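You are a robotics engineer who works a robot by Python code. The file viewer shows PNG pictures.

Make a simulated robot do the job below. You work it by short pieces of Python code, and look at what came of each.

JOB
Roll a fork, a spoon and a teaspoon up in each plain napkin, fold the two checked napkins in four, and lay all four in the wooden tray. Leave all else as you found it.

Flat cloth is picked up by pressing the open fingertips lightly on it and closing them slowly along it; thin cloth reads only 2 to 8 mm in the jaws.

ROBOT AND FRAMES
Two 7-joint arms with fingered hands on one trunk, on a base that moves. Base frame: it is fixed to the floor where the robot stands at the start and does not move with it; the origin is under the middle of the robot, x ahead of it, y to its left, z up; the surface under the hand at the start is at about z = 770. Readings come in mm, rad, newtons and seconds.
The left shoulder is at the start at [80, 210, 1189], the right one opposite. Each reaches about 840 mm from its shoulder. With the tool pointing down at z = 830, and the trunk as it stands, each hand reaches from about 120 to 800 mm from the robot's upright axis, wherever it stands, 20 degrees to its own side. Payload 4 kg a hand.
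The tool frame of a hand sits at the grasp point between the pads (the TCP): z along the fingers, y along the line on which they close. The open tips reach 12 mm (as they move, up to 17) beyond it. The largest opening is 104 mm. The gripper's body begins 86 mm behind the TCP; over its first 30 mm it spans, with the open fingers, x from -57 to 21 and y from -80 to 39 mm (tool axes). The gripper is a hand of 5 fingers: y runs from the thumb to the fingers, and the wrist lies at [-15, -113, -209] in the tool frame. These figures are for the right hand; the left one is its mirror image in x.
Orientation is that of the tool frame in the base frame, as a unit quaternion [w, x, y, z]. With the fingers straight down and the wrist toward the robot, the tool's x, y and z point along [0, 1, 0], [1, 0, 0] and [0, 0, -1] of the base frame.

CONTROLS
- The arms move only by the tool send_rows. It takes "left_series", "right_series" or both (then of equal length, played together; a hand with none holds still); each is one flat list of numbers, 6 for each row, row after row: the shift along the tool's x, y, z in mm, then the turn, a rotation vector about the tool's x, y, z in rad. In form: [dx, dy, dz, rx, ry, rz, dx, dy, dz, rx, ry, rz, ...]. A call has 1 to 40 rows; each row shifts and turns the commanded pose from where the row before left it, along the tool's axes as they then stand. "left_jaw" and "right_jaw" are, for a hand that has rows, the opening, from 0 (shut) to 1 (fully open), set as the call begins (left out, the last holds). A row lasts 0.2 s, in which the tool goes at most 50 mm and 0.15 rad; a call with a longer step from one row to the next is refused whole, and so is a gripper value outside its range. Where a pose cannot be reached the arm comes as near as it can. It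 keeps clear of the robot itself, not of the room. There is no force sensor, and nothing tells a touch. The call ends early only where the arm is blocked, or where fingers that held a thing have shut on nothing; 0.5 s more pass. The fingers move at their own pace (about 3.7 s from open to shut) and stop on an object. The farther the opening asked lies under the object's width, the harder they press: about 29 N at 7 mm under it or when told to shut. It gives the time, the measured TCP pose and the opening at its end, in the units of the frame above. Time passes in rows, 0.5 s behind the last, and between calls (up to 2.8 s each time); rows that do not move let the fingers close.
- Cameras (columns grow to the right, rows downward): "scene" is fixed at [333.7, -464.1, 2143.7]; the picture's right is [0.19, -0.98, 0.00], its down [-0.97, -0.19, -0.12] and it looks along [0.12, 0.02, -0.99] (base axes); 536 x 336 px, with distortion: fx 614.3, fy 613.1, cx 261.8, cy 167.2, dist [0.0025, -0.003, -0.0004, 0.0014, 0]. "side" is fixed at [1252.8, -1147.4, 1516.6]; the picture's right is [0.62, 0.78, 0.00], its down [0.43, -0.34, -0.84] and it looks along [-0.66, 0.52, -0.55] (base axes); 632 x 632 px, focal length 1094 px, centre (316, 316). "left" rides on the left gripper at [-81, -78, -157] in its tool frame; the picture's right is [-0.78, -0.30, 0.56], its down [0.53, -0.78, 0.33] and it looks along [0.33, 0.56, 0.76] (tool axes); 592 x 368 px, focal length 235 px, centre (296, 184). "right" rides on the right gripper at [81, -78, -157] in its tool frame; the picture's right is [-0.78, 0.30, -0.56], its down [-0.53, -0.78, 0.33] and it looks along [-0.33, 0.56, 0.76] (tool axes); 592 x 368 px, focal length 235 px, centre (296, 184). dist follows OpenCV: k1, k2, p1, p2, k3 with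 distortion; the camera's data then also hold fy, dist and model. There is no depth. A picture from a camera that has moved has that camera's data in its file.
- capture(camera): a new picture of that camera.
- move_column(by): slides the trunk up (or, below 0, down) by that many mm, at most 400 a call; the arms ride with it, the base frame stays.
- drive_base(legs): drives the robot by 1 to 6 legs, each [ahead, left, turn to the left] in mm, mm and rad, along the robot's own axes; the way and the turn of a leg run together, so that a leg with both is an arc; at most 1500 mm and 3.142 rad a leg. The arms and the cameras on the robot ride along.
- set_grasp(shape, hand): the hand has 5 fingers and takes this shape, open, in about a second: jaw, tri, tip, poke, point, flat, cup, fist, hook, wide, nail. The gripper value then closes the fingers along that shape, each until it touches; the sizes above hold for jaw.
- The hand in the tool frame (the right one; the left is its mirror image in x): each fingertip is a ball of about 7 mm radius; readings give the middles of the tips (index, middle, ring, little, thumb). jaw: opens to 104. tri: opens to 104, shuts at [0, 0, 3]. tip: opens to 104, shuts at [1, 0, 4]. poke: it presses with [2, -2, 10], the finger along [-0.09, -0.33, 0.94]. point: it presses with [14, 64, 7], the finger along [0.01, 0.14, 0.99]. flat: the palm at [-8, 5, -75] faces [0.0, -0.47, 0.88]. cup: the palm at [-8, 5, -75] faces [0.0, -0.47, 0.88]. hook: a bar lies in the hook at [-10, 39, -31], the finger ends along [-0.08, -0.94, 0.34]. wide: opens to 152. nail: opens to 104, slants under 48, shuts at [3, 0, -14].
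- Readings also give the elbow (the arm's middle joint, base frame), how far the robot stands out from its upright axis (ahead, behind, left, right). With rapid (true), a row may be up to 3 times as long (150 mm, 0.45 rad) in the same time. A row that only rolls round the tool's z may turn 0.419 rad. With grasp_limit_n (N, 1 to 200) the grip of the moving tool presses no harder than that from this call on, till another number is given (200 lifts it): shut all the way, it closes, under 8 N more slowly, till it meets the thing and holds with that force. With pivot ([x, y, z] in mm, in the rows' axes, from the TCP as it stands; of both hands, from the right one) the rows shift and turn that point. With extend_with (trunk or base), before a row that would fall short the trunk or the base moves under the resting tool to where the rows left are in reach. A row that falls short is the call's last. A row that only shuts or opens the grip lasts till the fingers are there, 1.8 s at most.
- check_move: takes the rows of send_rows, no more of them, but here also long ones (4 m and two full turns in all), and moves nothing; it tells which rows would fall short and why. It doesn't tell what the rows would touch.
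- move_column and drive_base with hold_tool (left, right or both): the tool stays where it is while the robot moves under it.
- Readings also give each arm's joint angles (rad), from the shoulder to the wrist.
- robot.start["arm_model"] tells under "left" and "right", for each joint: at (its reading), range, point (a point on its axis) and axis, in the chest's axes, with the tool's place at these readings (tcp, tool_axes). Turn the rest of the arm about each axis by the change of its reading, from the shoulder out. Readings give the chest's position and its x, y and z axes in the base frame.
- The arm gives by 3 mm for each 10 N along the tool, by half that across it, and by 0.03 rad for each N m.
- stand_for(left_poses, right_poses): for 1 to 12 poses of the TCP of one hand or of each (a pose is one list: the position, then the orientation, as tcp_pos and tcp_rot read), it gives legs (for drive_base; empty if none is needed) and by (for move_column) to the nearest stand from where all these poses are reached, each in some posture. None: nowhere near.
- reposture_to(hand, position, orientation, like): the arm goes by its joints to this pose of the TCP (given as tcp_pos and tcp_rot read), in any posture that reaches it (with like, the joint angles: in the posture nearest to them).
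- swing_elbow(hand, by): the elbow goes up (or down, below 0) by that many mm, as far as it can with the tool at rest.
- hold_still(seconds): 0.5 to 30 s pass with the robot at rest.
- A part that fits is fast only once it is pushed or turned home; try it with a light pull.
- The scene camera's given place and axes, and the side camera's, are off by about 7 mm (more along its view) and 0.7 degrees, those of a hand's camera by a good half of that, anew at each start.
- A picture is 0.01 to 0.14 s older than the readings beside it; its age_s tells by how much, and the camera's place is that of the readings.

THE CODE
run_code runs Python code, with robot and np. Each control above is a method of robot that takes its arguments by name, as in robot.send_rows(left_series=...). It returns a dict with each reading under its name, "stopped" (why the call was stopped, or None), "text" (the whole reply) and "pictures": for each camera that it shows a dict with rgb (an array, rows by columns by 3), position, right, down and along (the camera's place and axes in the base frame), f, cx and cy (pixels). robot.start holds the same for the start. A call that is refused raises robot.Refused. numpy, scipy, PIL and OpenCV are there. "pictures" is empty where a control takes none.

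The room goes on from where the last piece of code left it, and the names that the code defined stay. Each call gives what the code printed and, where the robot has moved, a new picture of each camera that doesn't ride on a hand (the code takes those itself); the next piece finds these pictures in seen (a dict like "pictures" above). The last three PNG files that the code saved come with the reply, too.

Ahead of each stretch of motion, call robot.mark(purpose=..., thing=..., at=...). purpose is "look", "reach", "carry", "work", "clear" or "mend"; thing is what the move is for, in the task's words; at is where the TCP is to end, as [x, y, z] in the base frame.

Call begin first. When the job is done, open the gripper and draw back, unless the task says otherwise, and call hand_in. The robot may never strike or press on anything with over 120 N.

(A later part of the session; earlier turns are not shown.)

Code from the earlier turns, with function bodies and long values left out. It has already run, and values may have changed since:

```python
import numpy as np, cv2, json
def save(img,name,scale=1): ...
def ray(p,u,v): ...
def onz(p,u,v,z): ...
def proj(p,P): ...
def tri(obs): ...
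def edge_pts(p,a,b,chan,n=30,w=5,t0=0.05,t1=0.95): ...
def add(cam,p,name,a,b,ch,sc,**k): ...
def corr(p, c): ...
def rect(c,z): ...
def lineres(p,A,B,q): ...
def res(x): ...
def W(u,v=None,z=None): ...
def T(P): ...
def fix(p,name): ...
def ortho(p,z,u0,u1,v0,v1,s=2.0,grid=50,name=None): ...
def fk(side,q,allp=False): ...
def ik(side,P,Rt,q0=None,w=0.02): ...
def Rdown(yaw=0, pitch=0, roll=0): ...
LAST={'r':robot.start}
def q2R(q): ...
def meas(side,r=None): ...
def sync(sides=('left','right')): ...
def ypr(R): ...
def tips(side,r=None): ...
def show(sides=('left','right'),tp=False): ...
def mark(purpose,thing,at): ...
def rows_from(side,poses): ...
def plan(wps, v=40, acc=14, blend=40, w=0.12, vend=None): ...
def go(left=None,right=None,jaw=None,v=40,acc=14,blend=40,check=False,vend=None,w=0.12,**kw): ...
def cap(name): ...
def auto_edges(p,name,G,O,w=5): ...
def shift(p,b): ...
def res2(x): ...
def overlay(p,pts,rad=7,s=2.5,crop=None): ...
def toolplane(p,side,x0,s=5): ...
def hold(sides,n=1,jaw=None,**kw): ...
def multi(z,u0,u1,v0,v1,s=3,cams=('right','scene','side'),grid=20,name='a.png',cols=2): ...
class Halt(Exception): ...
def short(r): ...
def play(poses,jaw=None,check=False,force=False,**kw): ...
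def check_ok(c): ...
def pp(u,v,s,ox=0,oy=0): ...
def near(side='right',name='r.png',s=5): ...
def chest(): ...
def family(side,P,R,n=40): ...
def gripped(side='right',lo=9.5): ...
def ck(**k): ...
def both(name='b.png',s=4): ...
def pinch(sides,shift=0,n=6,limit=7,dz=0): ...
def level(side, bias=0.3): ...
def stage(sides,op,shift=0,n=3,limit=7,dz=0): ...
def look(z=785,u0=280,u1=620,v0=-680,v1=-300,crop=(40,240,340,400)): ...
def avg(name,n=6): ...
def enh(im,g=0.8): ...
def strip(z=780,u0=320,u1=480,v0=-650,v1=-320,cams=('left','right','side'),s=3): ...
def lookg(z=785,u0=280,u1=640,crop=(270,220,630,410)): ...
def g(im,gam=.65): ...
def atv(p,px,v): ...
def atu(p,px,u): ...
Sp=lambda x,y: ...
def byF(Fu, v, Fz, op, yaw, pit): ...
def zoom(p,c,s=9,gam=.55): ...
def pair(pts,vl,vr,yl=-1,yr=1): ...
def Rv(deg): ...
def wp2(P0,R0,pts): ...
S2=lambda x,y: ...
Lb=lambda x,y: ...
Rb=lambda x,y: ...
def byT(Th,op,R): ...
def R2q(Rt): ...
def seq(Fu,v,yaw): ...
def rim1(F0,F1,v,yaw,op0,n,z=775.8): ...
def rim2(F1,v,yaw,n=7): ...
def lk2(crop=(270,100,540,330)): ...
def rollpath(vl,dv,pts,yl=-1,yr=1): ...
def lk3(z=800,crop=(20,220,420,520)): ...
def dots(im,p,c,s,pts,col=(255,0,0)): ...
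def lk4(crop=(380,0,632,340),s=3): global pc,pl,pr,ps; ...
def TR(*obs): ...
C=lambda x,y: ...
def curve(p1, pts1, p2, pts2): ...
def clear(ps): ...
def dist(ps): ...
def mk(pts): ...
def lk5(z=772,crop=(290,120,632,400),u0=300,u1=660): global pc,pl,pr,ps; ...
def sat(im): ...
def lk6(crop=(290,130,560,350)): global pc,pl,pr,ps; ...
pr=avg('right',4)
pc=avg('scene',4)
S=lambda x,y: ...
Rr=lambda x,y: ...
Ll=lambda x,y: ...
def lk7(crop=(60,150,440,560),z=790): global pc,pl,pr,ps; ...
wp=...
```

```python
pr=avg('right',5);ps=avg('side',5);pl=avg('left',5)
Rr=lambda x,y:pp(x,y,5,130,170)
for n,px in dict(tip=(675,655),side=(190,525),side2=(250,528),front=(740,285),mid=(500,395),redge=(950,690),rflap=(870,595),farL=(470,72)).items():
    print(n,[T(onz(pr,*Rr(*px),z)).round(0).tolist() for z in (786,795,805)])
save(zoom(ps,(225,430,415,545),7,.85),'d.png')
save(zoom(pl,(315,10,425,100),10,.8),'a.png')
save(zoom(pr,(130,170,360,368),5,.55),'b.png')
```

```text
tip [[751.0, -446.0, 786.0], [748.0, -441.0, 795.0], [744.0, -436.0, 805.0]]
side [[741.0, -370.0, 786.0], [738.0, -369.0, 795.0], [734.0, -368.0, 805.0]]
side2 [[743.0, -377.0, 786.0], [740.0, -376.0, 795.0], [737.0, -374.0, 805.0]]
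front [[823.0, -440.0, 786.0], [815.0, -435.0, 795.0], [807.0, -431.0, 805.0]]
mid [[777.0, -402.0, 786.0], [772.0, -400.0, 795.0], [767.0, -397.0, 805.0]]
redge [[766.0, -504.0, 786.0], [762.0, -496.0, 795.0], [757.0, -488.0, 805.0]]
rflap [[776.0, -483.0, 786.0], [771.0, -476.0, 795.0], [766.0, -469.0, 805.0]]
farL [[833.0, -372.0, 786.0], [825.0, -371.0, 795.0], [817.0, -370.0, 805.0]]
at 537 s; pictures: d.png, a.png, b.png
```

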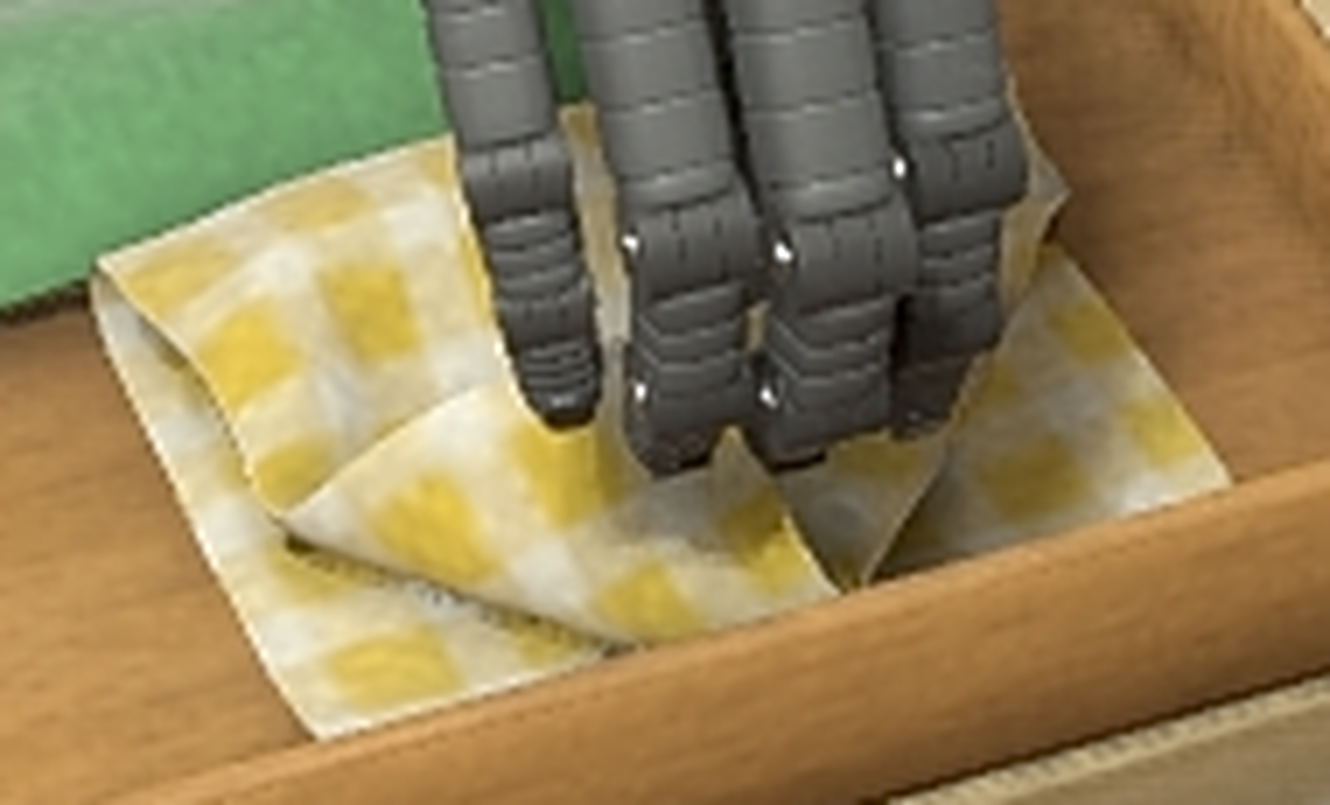

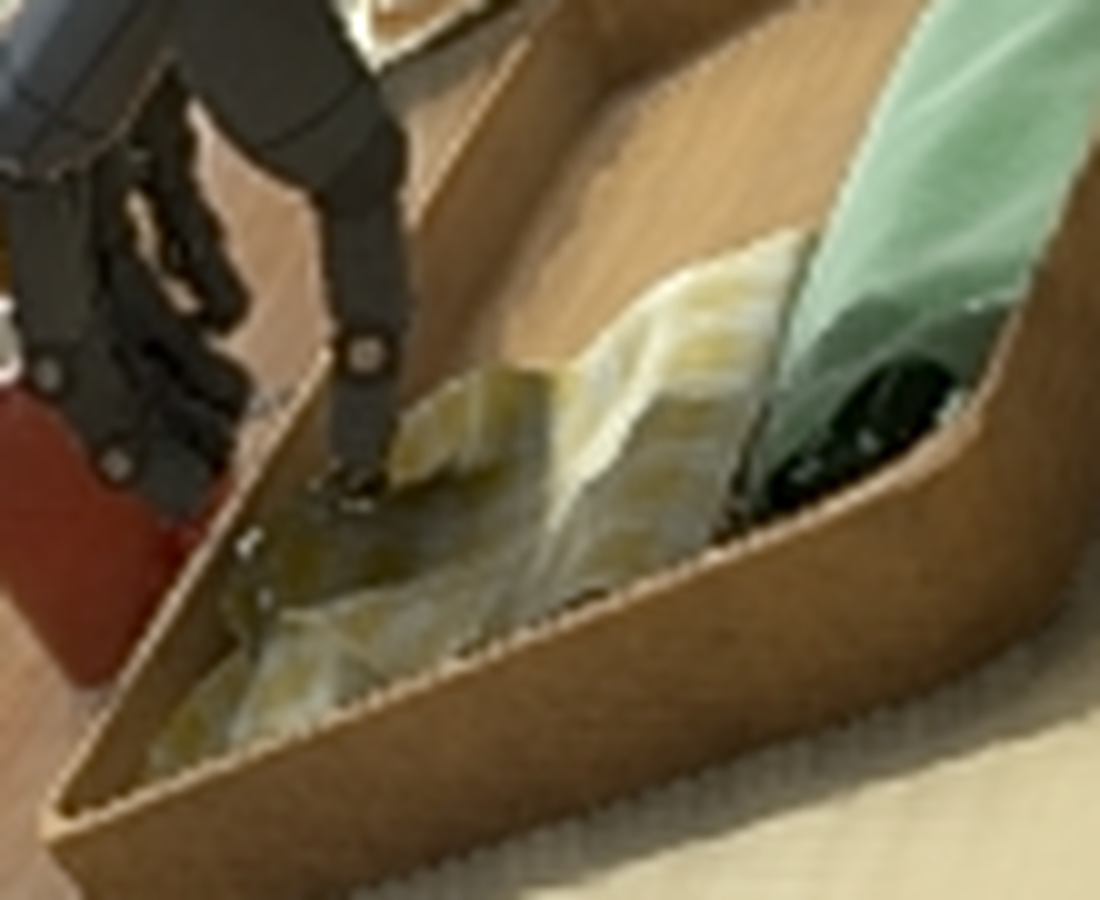

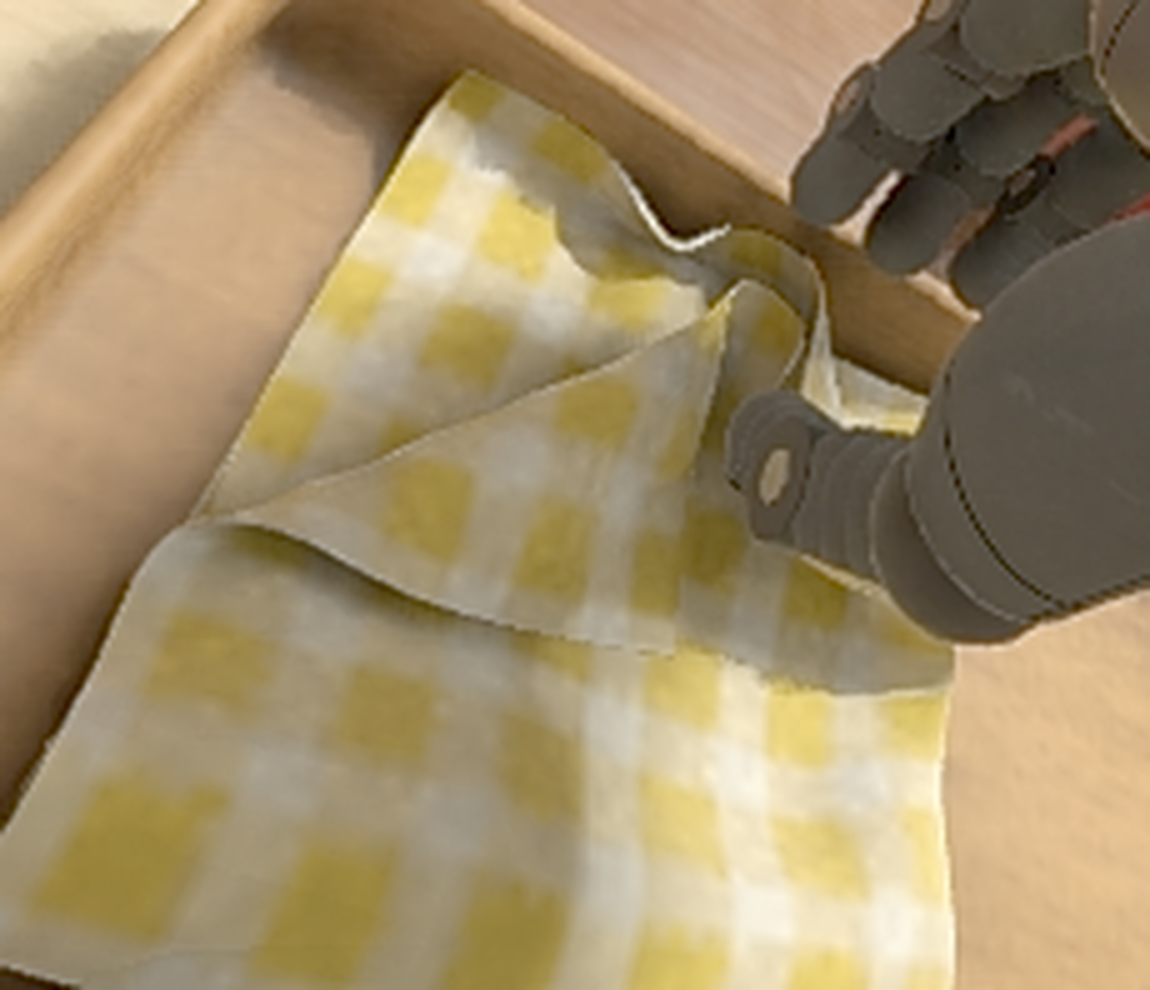

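```python
S=lambda x,y:pp(x,y,7,225,430)
se=np.array([S(285,520),S(340,475),S(400,432),S(450,402),S(505,385),S(610,372)])
sd=np.array([np.interp(np.linspace(0,5,200),np.arange(6),se[:,k]) for k in (0,1)]).T
for px in [(948,688),(935,645),(900,612),(870,595),(820,572),(790,558)]:
    best=min(((TR((pr,Rr(*px)),(ps,tuple(q))),i) for i,q in enumerate(sd)),key=lambda a:sum(a[0][1]))
    print(px,best)
print(TR((ps,S(735,428)),(pl,pp(490,365,10,315,10))))
for X in [(768,-447,810),(770,-460,808),(775,-470,812)]:
    print(X,(proj(ps,W(X))-[225,430])*7,(proj(pl,W(X))-[315,10])*10,(proj(pr,W(X))-[130,170])*5)
```

```text
(948, 688) ((array([ 764.9, -500.3,  789.7]), [0.1, 0.1]), 0)
(935, 645) ((array([ 766.6, -489.4,  798.2]), [0.0, 0.0]), 53)
(900, 612) ((array([ 766.2, -476.6,  803.6]), [0.0, 0.0]), 115)
(870, 595) ((array([ 766.2, -469.5,  804.2]), [0.0, 0.0]), 150)
(820, 572) ((array([ 766.4, -459.5,  803. ]), [0.0, 0.0]), 180)
(790, 558) ((array([ 766.6, -453.9,  802.1]), [0.1, 0.1]), 194)
(array([ 763.2, -447.7,  803.1]), [19.0, 19.0])
(768, -447, 810) [643.647 320.908] [405.513 432.778] [785.26  517.747]
(770, -460, 808) [562.515 364.579] [421.413 410.714] [842.15  542.247]
(775, -470, 812) [508.209 383.536] [409.269 379.866] [906.68  531.636]
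at 537 s; pictures: none, as the robot has not moved
```

```python
mark('work','yellow checked napkin',(750,-455,800))
r=robot.set_grasp(shape='poke',hand='right');LAST['r']=r
show(['right'],True)
def byP(u,v,z,yaw=0,pit=-22,tipl=np.array([2.6,0.3,3.4])):
    R=Rdown(yaw,pit);return (np.array([u,v,z],float)-R@tipl,R)
print(r['text'][:600])
```

```text
t 538.4 stopped None chest [  24. -320. 1190.]
  right [ 791.9 -435.   830.4] [  0.2 -13.9  -0. ] err [-0.1 -1.   0.4] [ 0.2  0.1 -0. ] open 0.0 q [-0.16  0.94  0.05  0.59 -0.21 -0.66  0.22]
    tool tips [[1.8, 6.9, 5.4], [-8.9, -3.5, -42.0], [-24.4, -6.8, -53.5], [-38.6, -8.1, -56.1], [10.5, 1.3, -38.6]]
    tips [[799.9, -433.2, 826.8], [778.4, -443.9, 870.3], [772.4, -459.4, 880.7], [770.6, -473.6, 882.9], [783.8, -424.5, 868.2]]
time: 538.4
left_tcp_pos: [580.7, -153.6, 879.9]
left_tcp_rot: [0.173, 0.963, 0.202, 0.034]
left_opening: 24.2
left_shape: jaw
left_fingertips: [[-5.9, 19.5, 3.8], [11.2, 20.0, 3.8], [28.3, 18.8, 0.0], [43.8, 20.4, -12.1], [0.3, -19.7, 2.6]]
left_joint angles: [0.981, 0.878, -0.826, 1.026, 1.543, -1.311, -1.251]
left_elbow: [223.0, 22.0, 988.0]
right_tcp_pos: [638.9, -638.8, 830.4]
right_tcp_rot: [0.097, 0.793, 0.597, 0.073]
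right_opening: 0.0
right_shape: poke
right_fingertips: [[1.8, 6.9, 5.4], [-8.9, -3.5, -42.0], [-24.4, -6.8, -53.5], [-38.6, -8.1, -56.1], [10.5, 1.3, -38.6]]
right_joint a
at 538 s; pictures: scene, side
```

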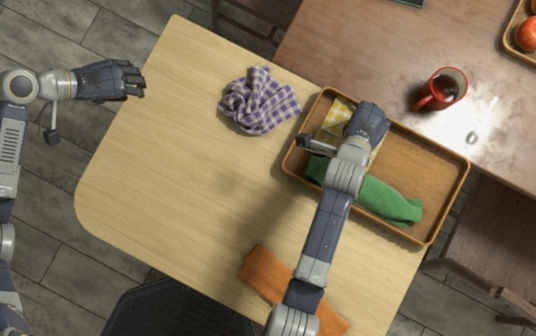

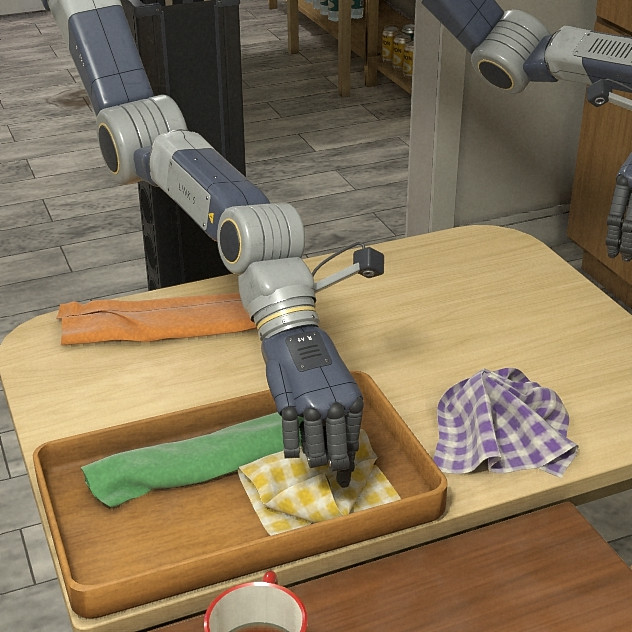

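```python
TL=np.array([1.8,3.,4.5])
go(right=[byP(762,-455,820,0,-20,TL),byP(749,-459,802,0,-24,TL)],v=14,acc=6,vend=4,blend=10)
show(['right'],True)
def lk8():
    global pl,pr,ps,pc
    pr=avg('right',2);ps=avg('side',2);pl=cap('left')
    save(zoom(ps,(215,420,425,550),6,.85),'d.png');save(zoom(pr,(110,150,380,368),4,.6),'b.png')
lk8()
```

```text
t 540.2 stopped None chest [  24. -320. 1190.]
  right [ 744.2 -462.   805.3] [  0.2 -23.8  -0.3] err [-0.2 -1.2  0.4] [ 0.2  0.2 -0.3] open 0.0 q [-0.13  0.61  0.05  0.97 -0.21 -0.52  0.2 ]
    tool tips [[3.4, -0.8, 3.5], [-9.3, -4.0, -47.0], [-26.1, -7.2, -56.1], [-36.9, -7.9, -62.2], [5.7, -2.5, -40.7]]
    tips [[744.9, -458.6, 801.8], [721.6, -471.1, 846.7], [715.0, -487.9, 853.8], [711.9, -498.7, 859.2], [725.5, -456.1, 841.5]]
at 540 s; pictures: scene, side, d.png, b.png
```

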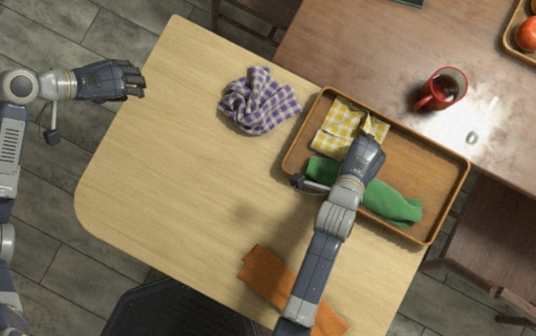

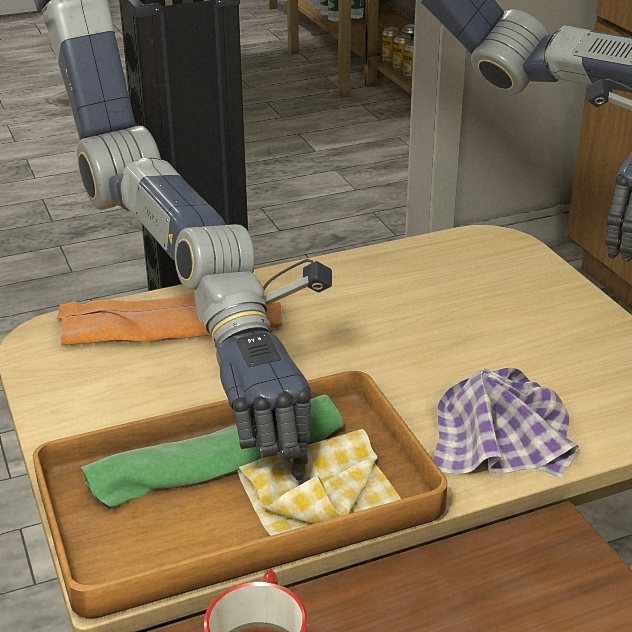

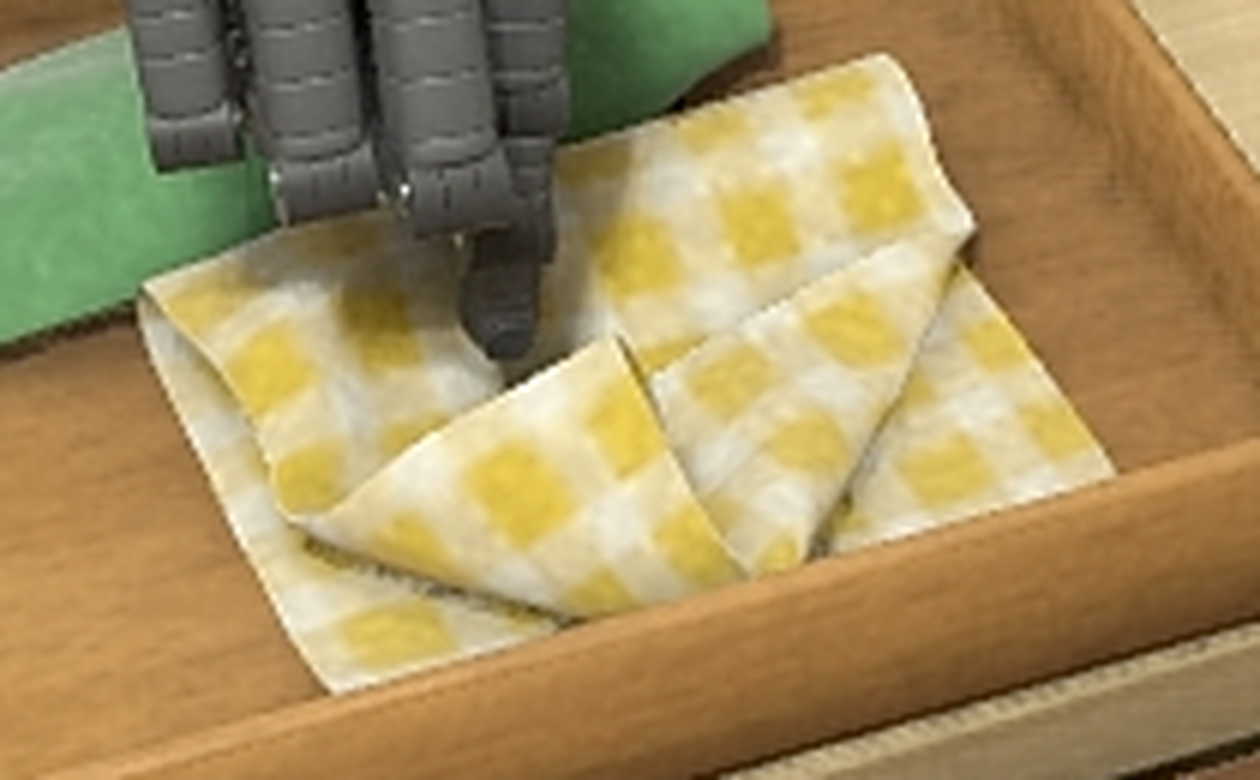

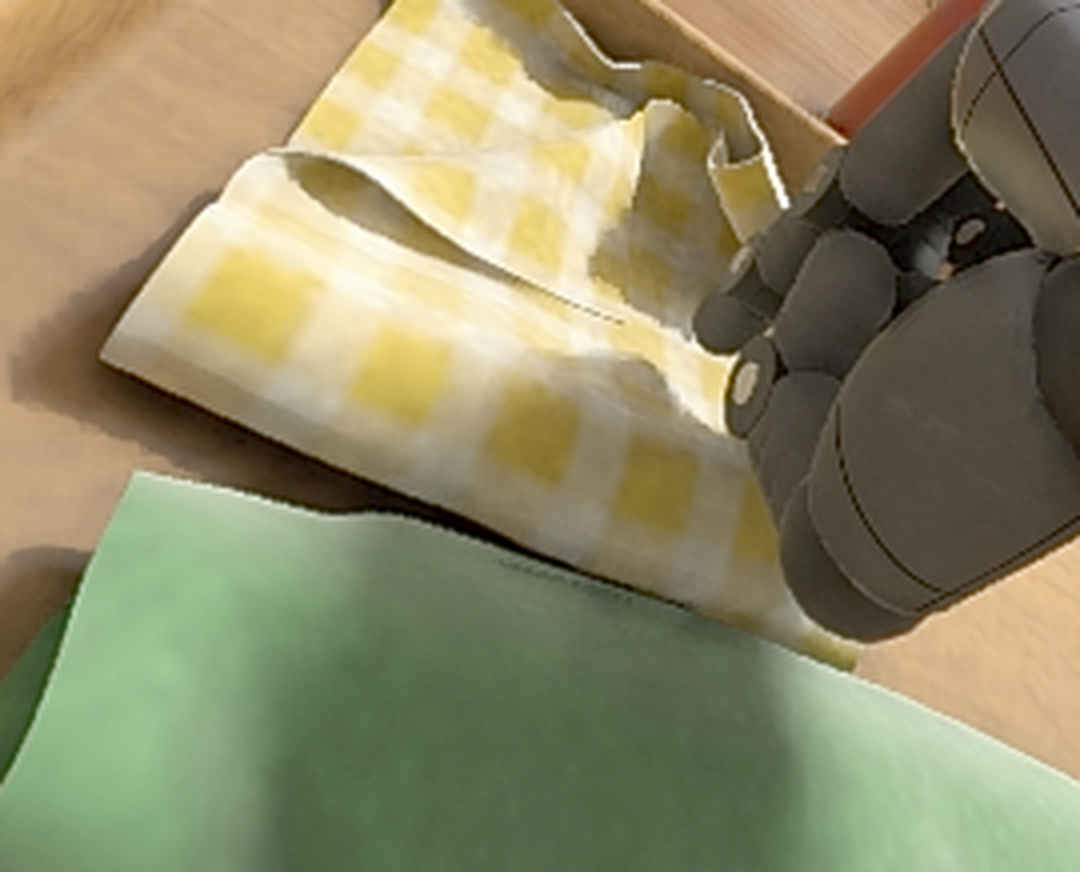

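```python
TL=np.array([3.4,-0.8,3.5])
mark('work','yellow checked napkin',(812,-512,797))
wp=[byP(754,-457,796,0,-24,TL),byP(785,-476,796,0,-24,TL),byP(809,-498,796,0,-24,TL)]
print(ck(right=wp,v=8,acc=4,vend=4))
go(right=wp,v=8,acc=4,vend=4,blend=10)
show(['right'],True);lk8()
```

```text
(11, ['every row is in reach'])
t 543.5 stopped None chest [  24. -320. 1190.]
  right [ 807.  -502.1  800. ] [  0.1 -24.1  -0.1] err [-1.3 -0.7  0.5] [ 0.1 -0.1 -0.1] open 0.0 q [-0.02  0.86  0.01  0.54 -0.06 -0.33  0.06]
    tool tips [[3.4, -0.8, 3.5], [-9.3, -4.0, -47.0], [-26.1, -7.2, -56.1], [-36.9, -7.9, -62.2], [5.7, -2.5, -40.7]]
    tips [[807.7, -498.7, 796.5], [784.2, -511.4, 841.3], [777.6, -528.2, 848.3], [774.5, -539.0, 853.6], [788.1, -496.4, 836.1]]
at 543 s; pictures: scene, side, d.png, b.png
```

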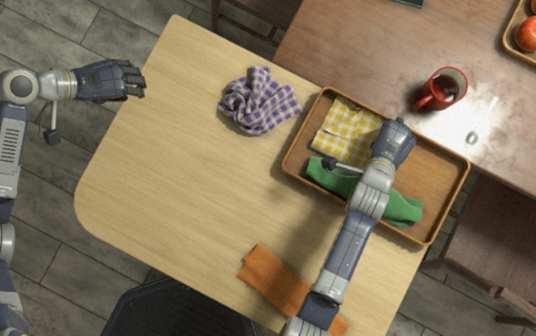

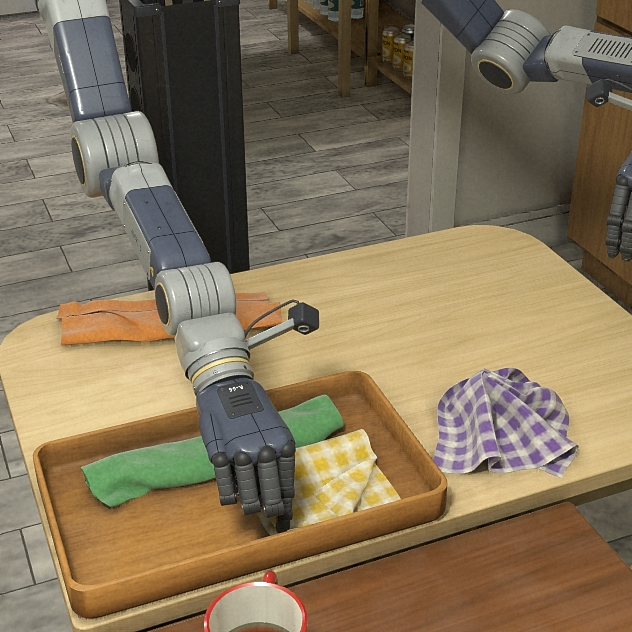

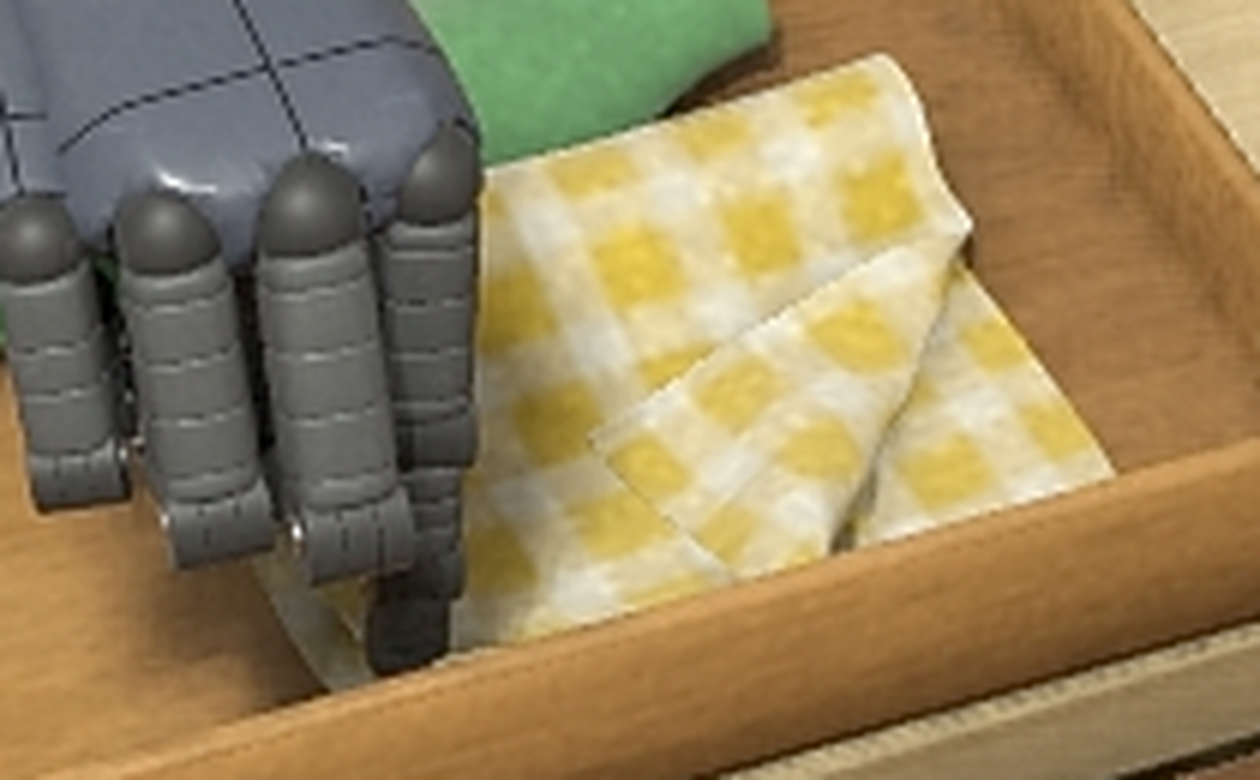

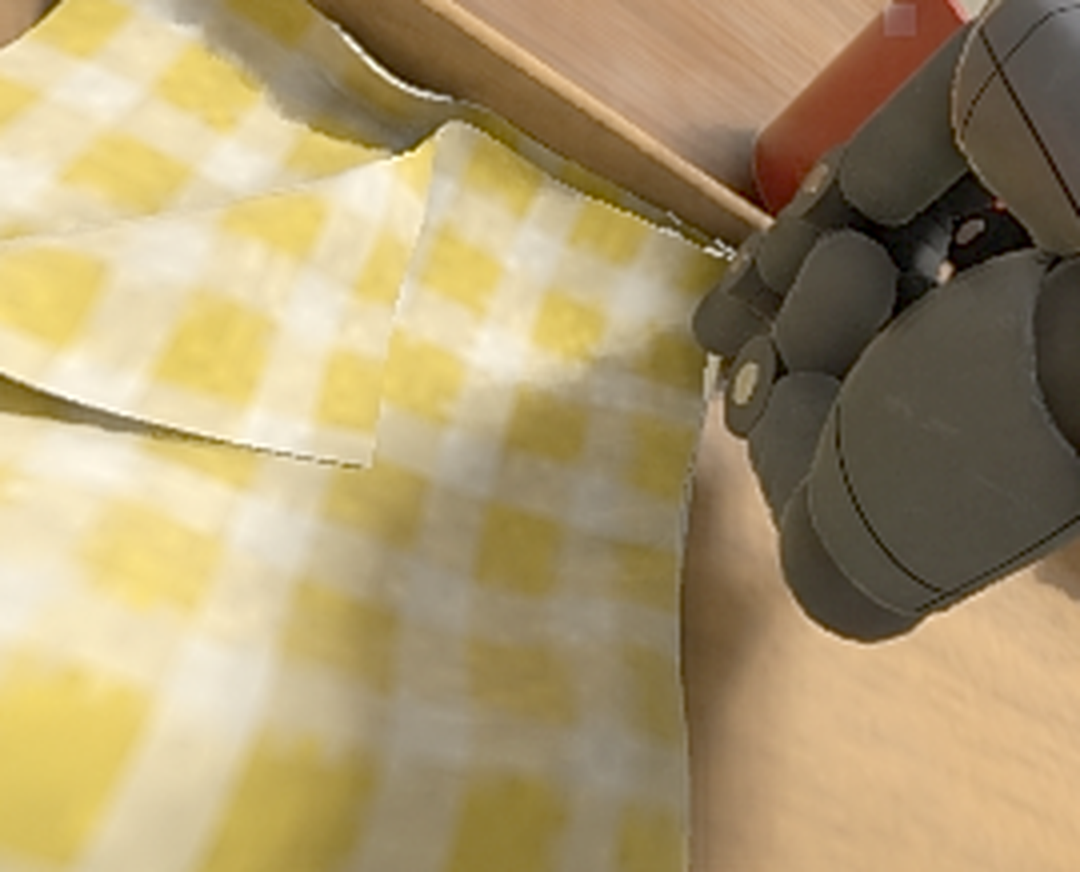

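```python
tp,e=TR((ps,pp(590,440,6,215,420)),(pr,pp(372,466,4,110,150)));print(tp,e)
C=tp+np.array([5,6,0]);print(C)
mark('work','yellow checked napkin',(812,-380,792))
wp=[byP(806,-497,812,0,-24,TL),byP(770,-455,815,0,-24,TL),byP(C[0],C[1]+.7,803,0,-24,TL),byP(C[0],C[1]+.7,787.8,0,-24,TL)]
go(right=wp,v=16,acc=6,vend=3,blend=12)
show(['right'],True)
wp=[byP(C[0]+28,C[1]+33,787.8,0,-24,TL)]
go(right=wp,v=7,acc=4,vend=5)
show(['right'],True);lk8()
```

```text
[ 758.7 -448.3  780.7] [0.5, 0.5]
[ 763.7 -442.3  780.7]
t 546.0 stopped None chest [  24. -320. 1190.]
  right [ 762.5 -445.6  792. ] [  0.1 -24.1  -0.1] err [-0.5 -0.6  0.7] [ 0.1 -0.1 -0.1] open 0.0 q [-0.17  0.68  0.07  0.81 -0.31 -0.43  0.3 ]
    tool tips [[3.4, -0.8, 3.5], [-9.3, -4.0, -47.0], [-26.1, -7.2, -56.1], [-36.9, -7.9, -62.2], [5.7, -2.5, -40.7]]
    tips [[763.2, -442.2, 788.5], [739.7, -454.9, 833.3], [733.0, -471.7, 840.3], [729.9, -482.5, 845.6], [743.6, -439.9, 828.1]]
t 548.5 stopped None chest [  24. -320. 1190.]
  right [ 790.1 -414.6  791.9] [  0.1 -24.   -0.2] err [-0.9 -1.9  0.6] [ 0.1  0.  -0.2] open 0.0 q [-0.22  0.83  0.12  0.56 -0.52 -0.36  0.49]
    tool tips [[3.4, -0.8, 3.5], [-9.3, -4.0, -47.0], [-26.1, -7.2, -56.1], [-36.9, -7.9, -62.2], [5.7, -2.5, -40.7]]
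    tips [[790.8, -411.2, 788.4], [767.3, -423.8, 833.2], [760.7, -440.6, 840.3], [757.6, -451.4, 845.6], [771.2, -408.8, 828.0]]
at 548 s; pictures: scene, side, d.png, b.png
```

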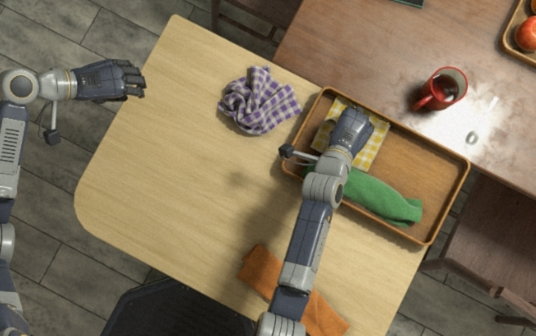

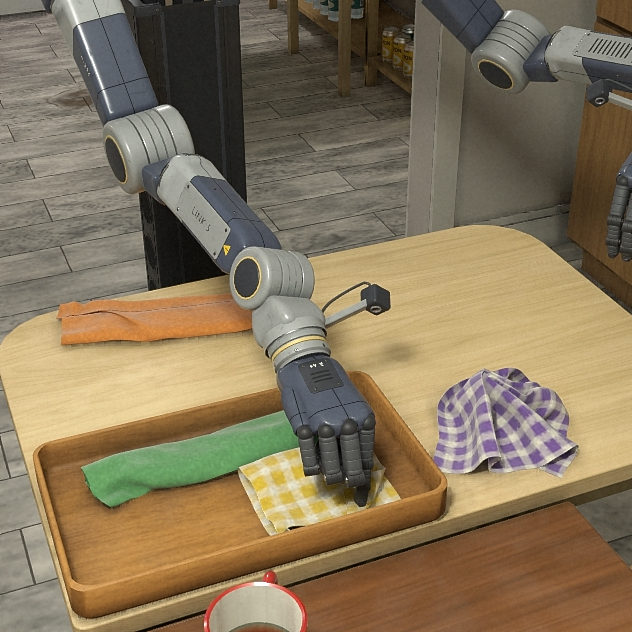

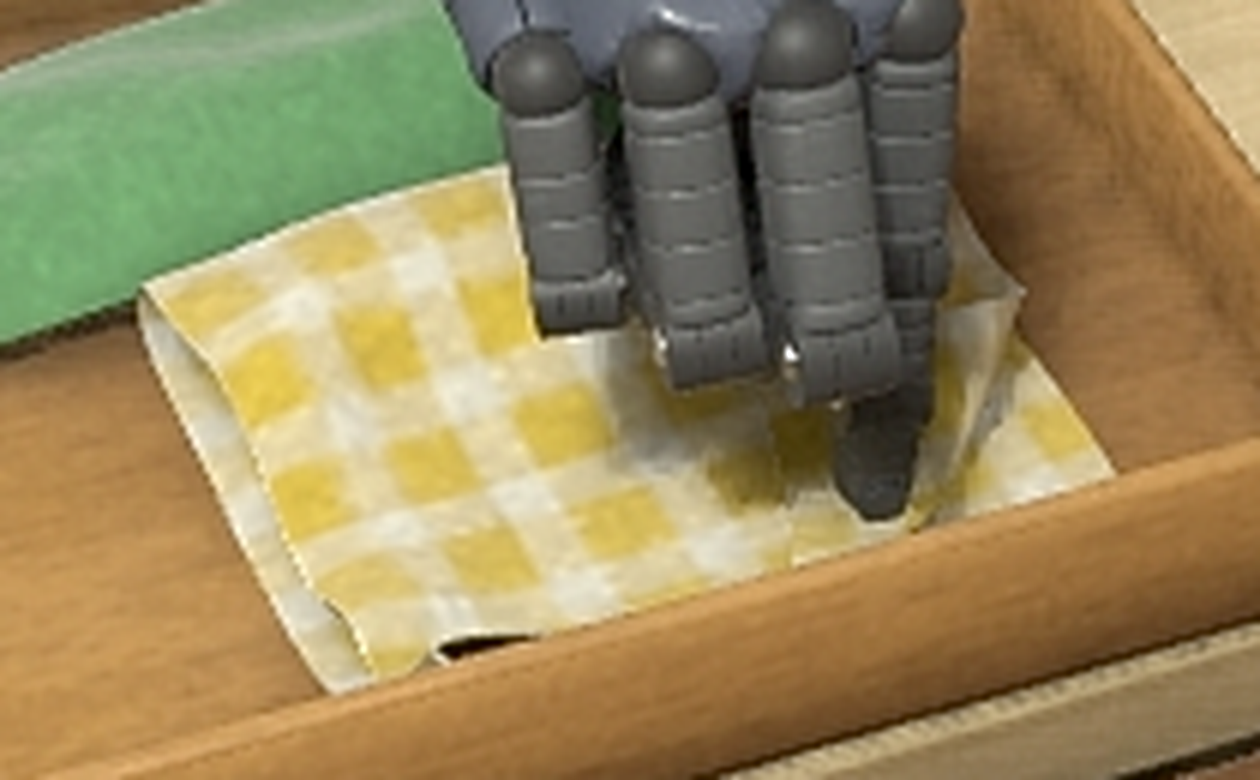

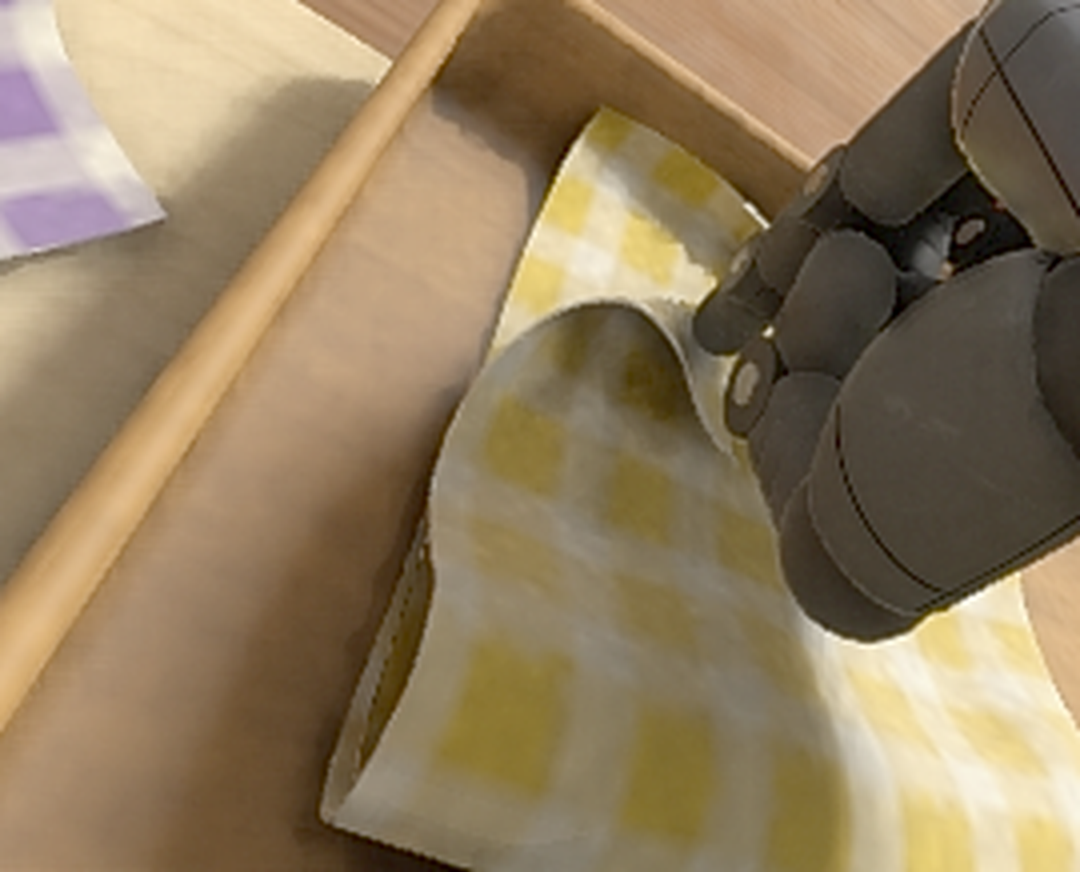

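```python
wp=[byP(790,-411,806,0,-24,TL),byP(765,-410,815,0,-24,TL),byP(738,-406,808,0,-24,TL)]
go(right=wp,v=14,acc=6,vend=5,blend=10)
show(['right'],True);lk8();save(zoom(ps,(235,400,445,530),6,.85),'d.png')
```

```text
t 550.7 stopped None chest [  24. -320. 1190.]
  right [ 736.2 -411.   812.3] [  0.1 -24.1  -0.1] err [-1.1 -1.6  0.8] [ 0.1 -0.1 -0.1] open 0.0 q [-0.27  0.61  0.09  0.98 -0.39 -0.56  0.38]
    tool tips [[3.4, -0.8, 3.5], [-9.3, -4.0, -47.0], [-26.1, -7.2, -56.1], [-36.9, -7.9, -62.2], [5.7, -2.5, -40.7]]
    tips [[736.9, -407.6, 808.8], [713.4, -420.3, 853.6], [706.8, -437.1, 860.6], [703.7, -447.9, 865.9], [717.4, -405.3, 848.4]]
at 551 s; pictures: scene, side, b.png, d.png
```

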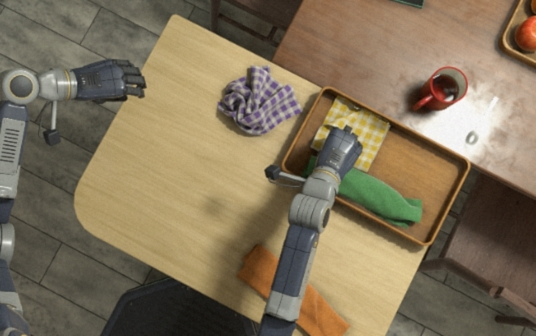

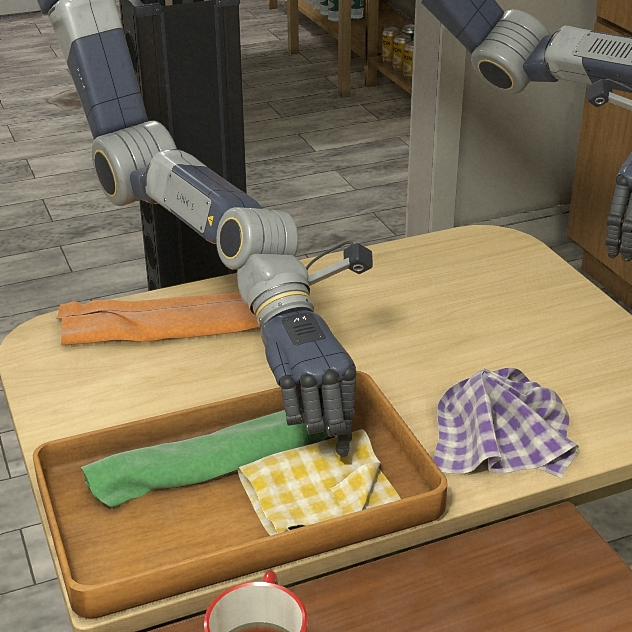

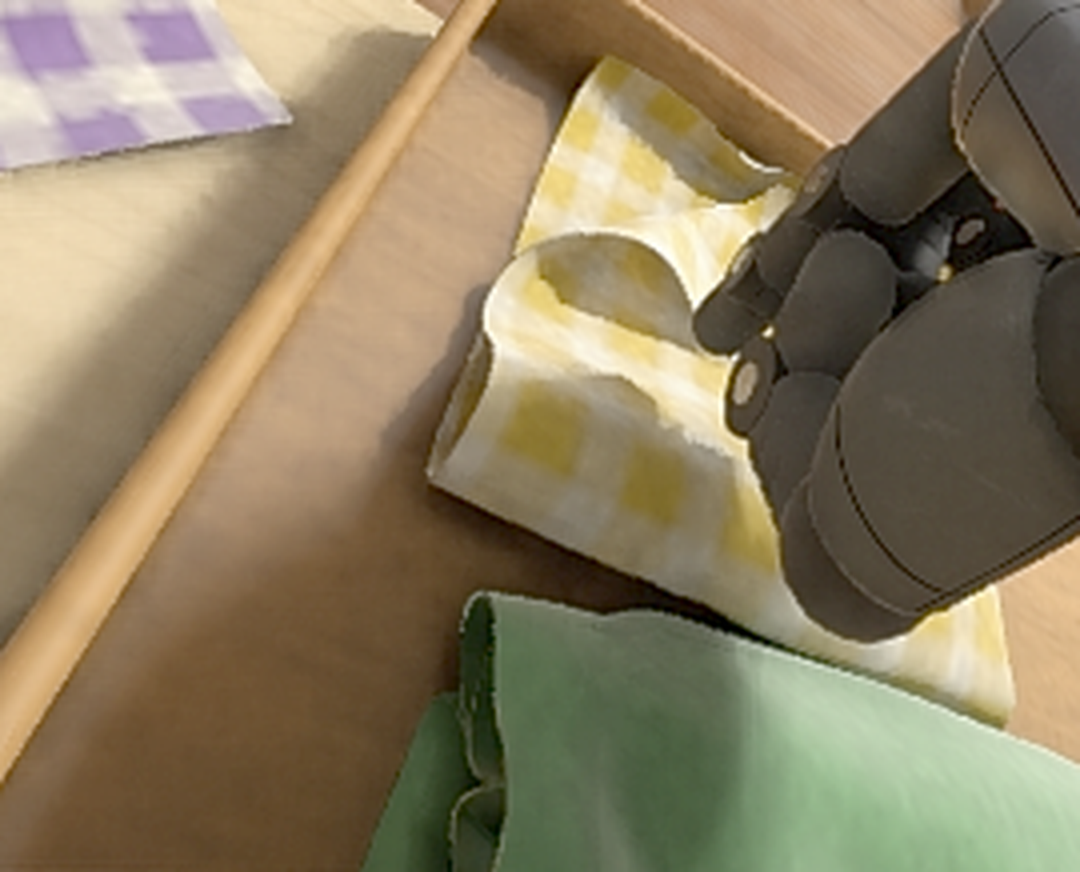

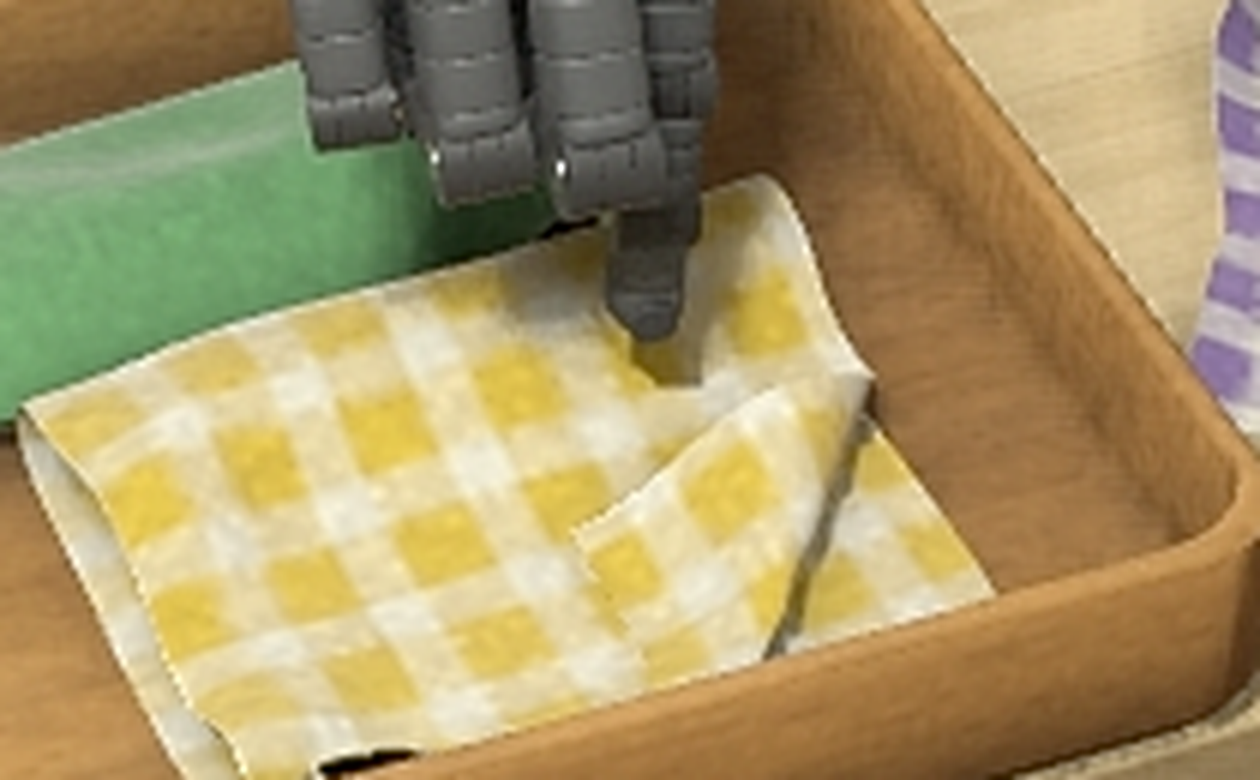

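```python
curve(pr,[pp(*q,4,110,150) for q in [(515,262),(550,240),(600,231),(645,245),(678,278),(692,310)]],ps,[pp(*q,6,235,400) for q in [(872,378),(830,375),(790,382),(750,402),(690,448),(630,492),(572,532)]])
print(T(onz(ps,*pp(572,532,6,235,400),783)))
```

```text
[ 747.7 -369.5  785.7] [0.1, 0.1]
   [ 753.  -373.4  791.2] [0.0, 0.0]
   [ 756.8 -381.4  797.3] [0.0, 0.0]
   [ 758.5 -391.8  799.2] [0.0, 0.0]
   [ 759.6 -403.8  795.1] [0.0, 0.0]
   [ 758.9 -411.8  789.9] [0.1, 0.1]
[ 761.466 -430.463  783.   ]
at 551 s; pictures: none, as the robot has not moved
```

```python
mark('work','yellow checked napkin',(811,-372,795))
wp=[byP(744,-395,792,0,-24,TL),byP(785,-391,791.5,0,-24,TL),byP(811,-378,792.5,0,-24,TL)]
print(ck(right=wp,v=8,acc=4,vend=4))
go(right=wp,v=8,acc=4,vend=4,blend=8)
show(['right'],True);lk8();save(zoom(ps,(235,420,445,550),6,.85),'d.png')
```

```text
(12, ['every row is in reach'])
t 554.3 stopped None chest [  24. -319. 1190.]
  right [ 809.5 -382.4  796.5] [  0.2 -24.   -0.2] err [-0.8 -1.   0.5] [ 0.2  0.  -0.2] open 0.0 q [-0.26  0.98  0.12  0.31 -0.82 -0.31  0.81]
    tool tips [[3.4, -0.8, 3.5], [-9.3, -4.0, -47.0], [-26.1, -7.2, -56.1], [-36.9, -7.9, -62.2], [5.7, -2.5, -40.7]]
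    tips [[810.2, -379.0, 793.0], [786.7, -391.6, 837.8], [780.1, -408.4, 844.9], [777.0, -419.2, 850.2], [790.6, -376.6, 832.6]]
at 554 s; pictures: scene, side, b.png, d.png
```

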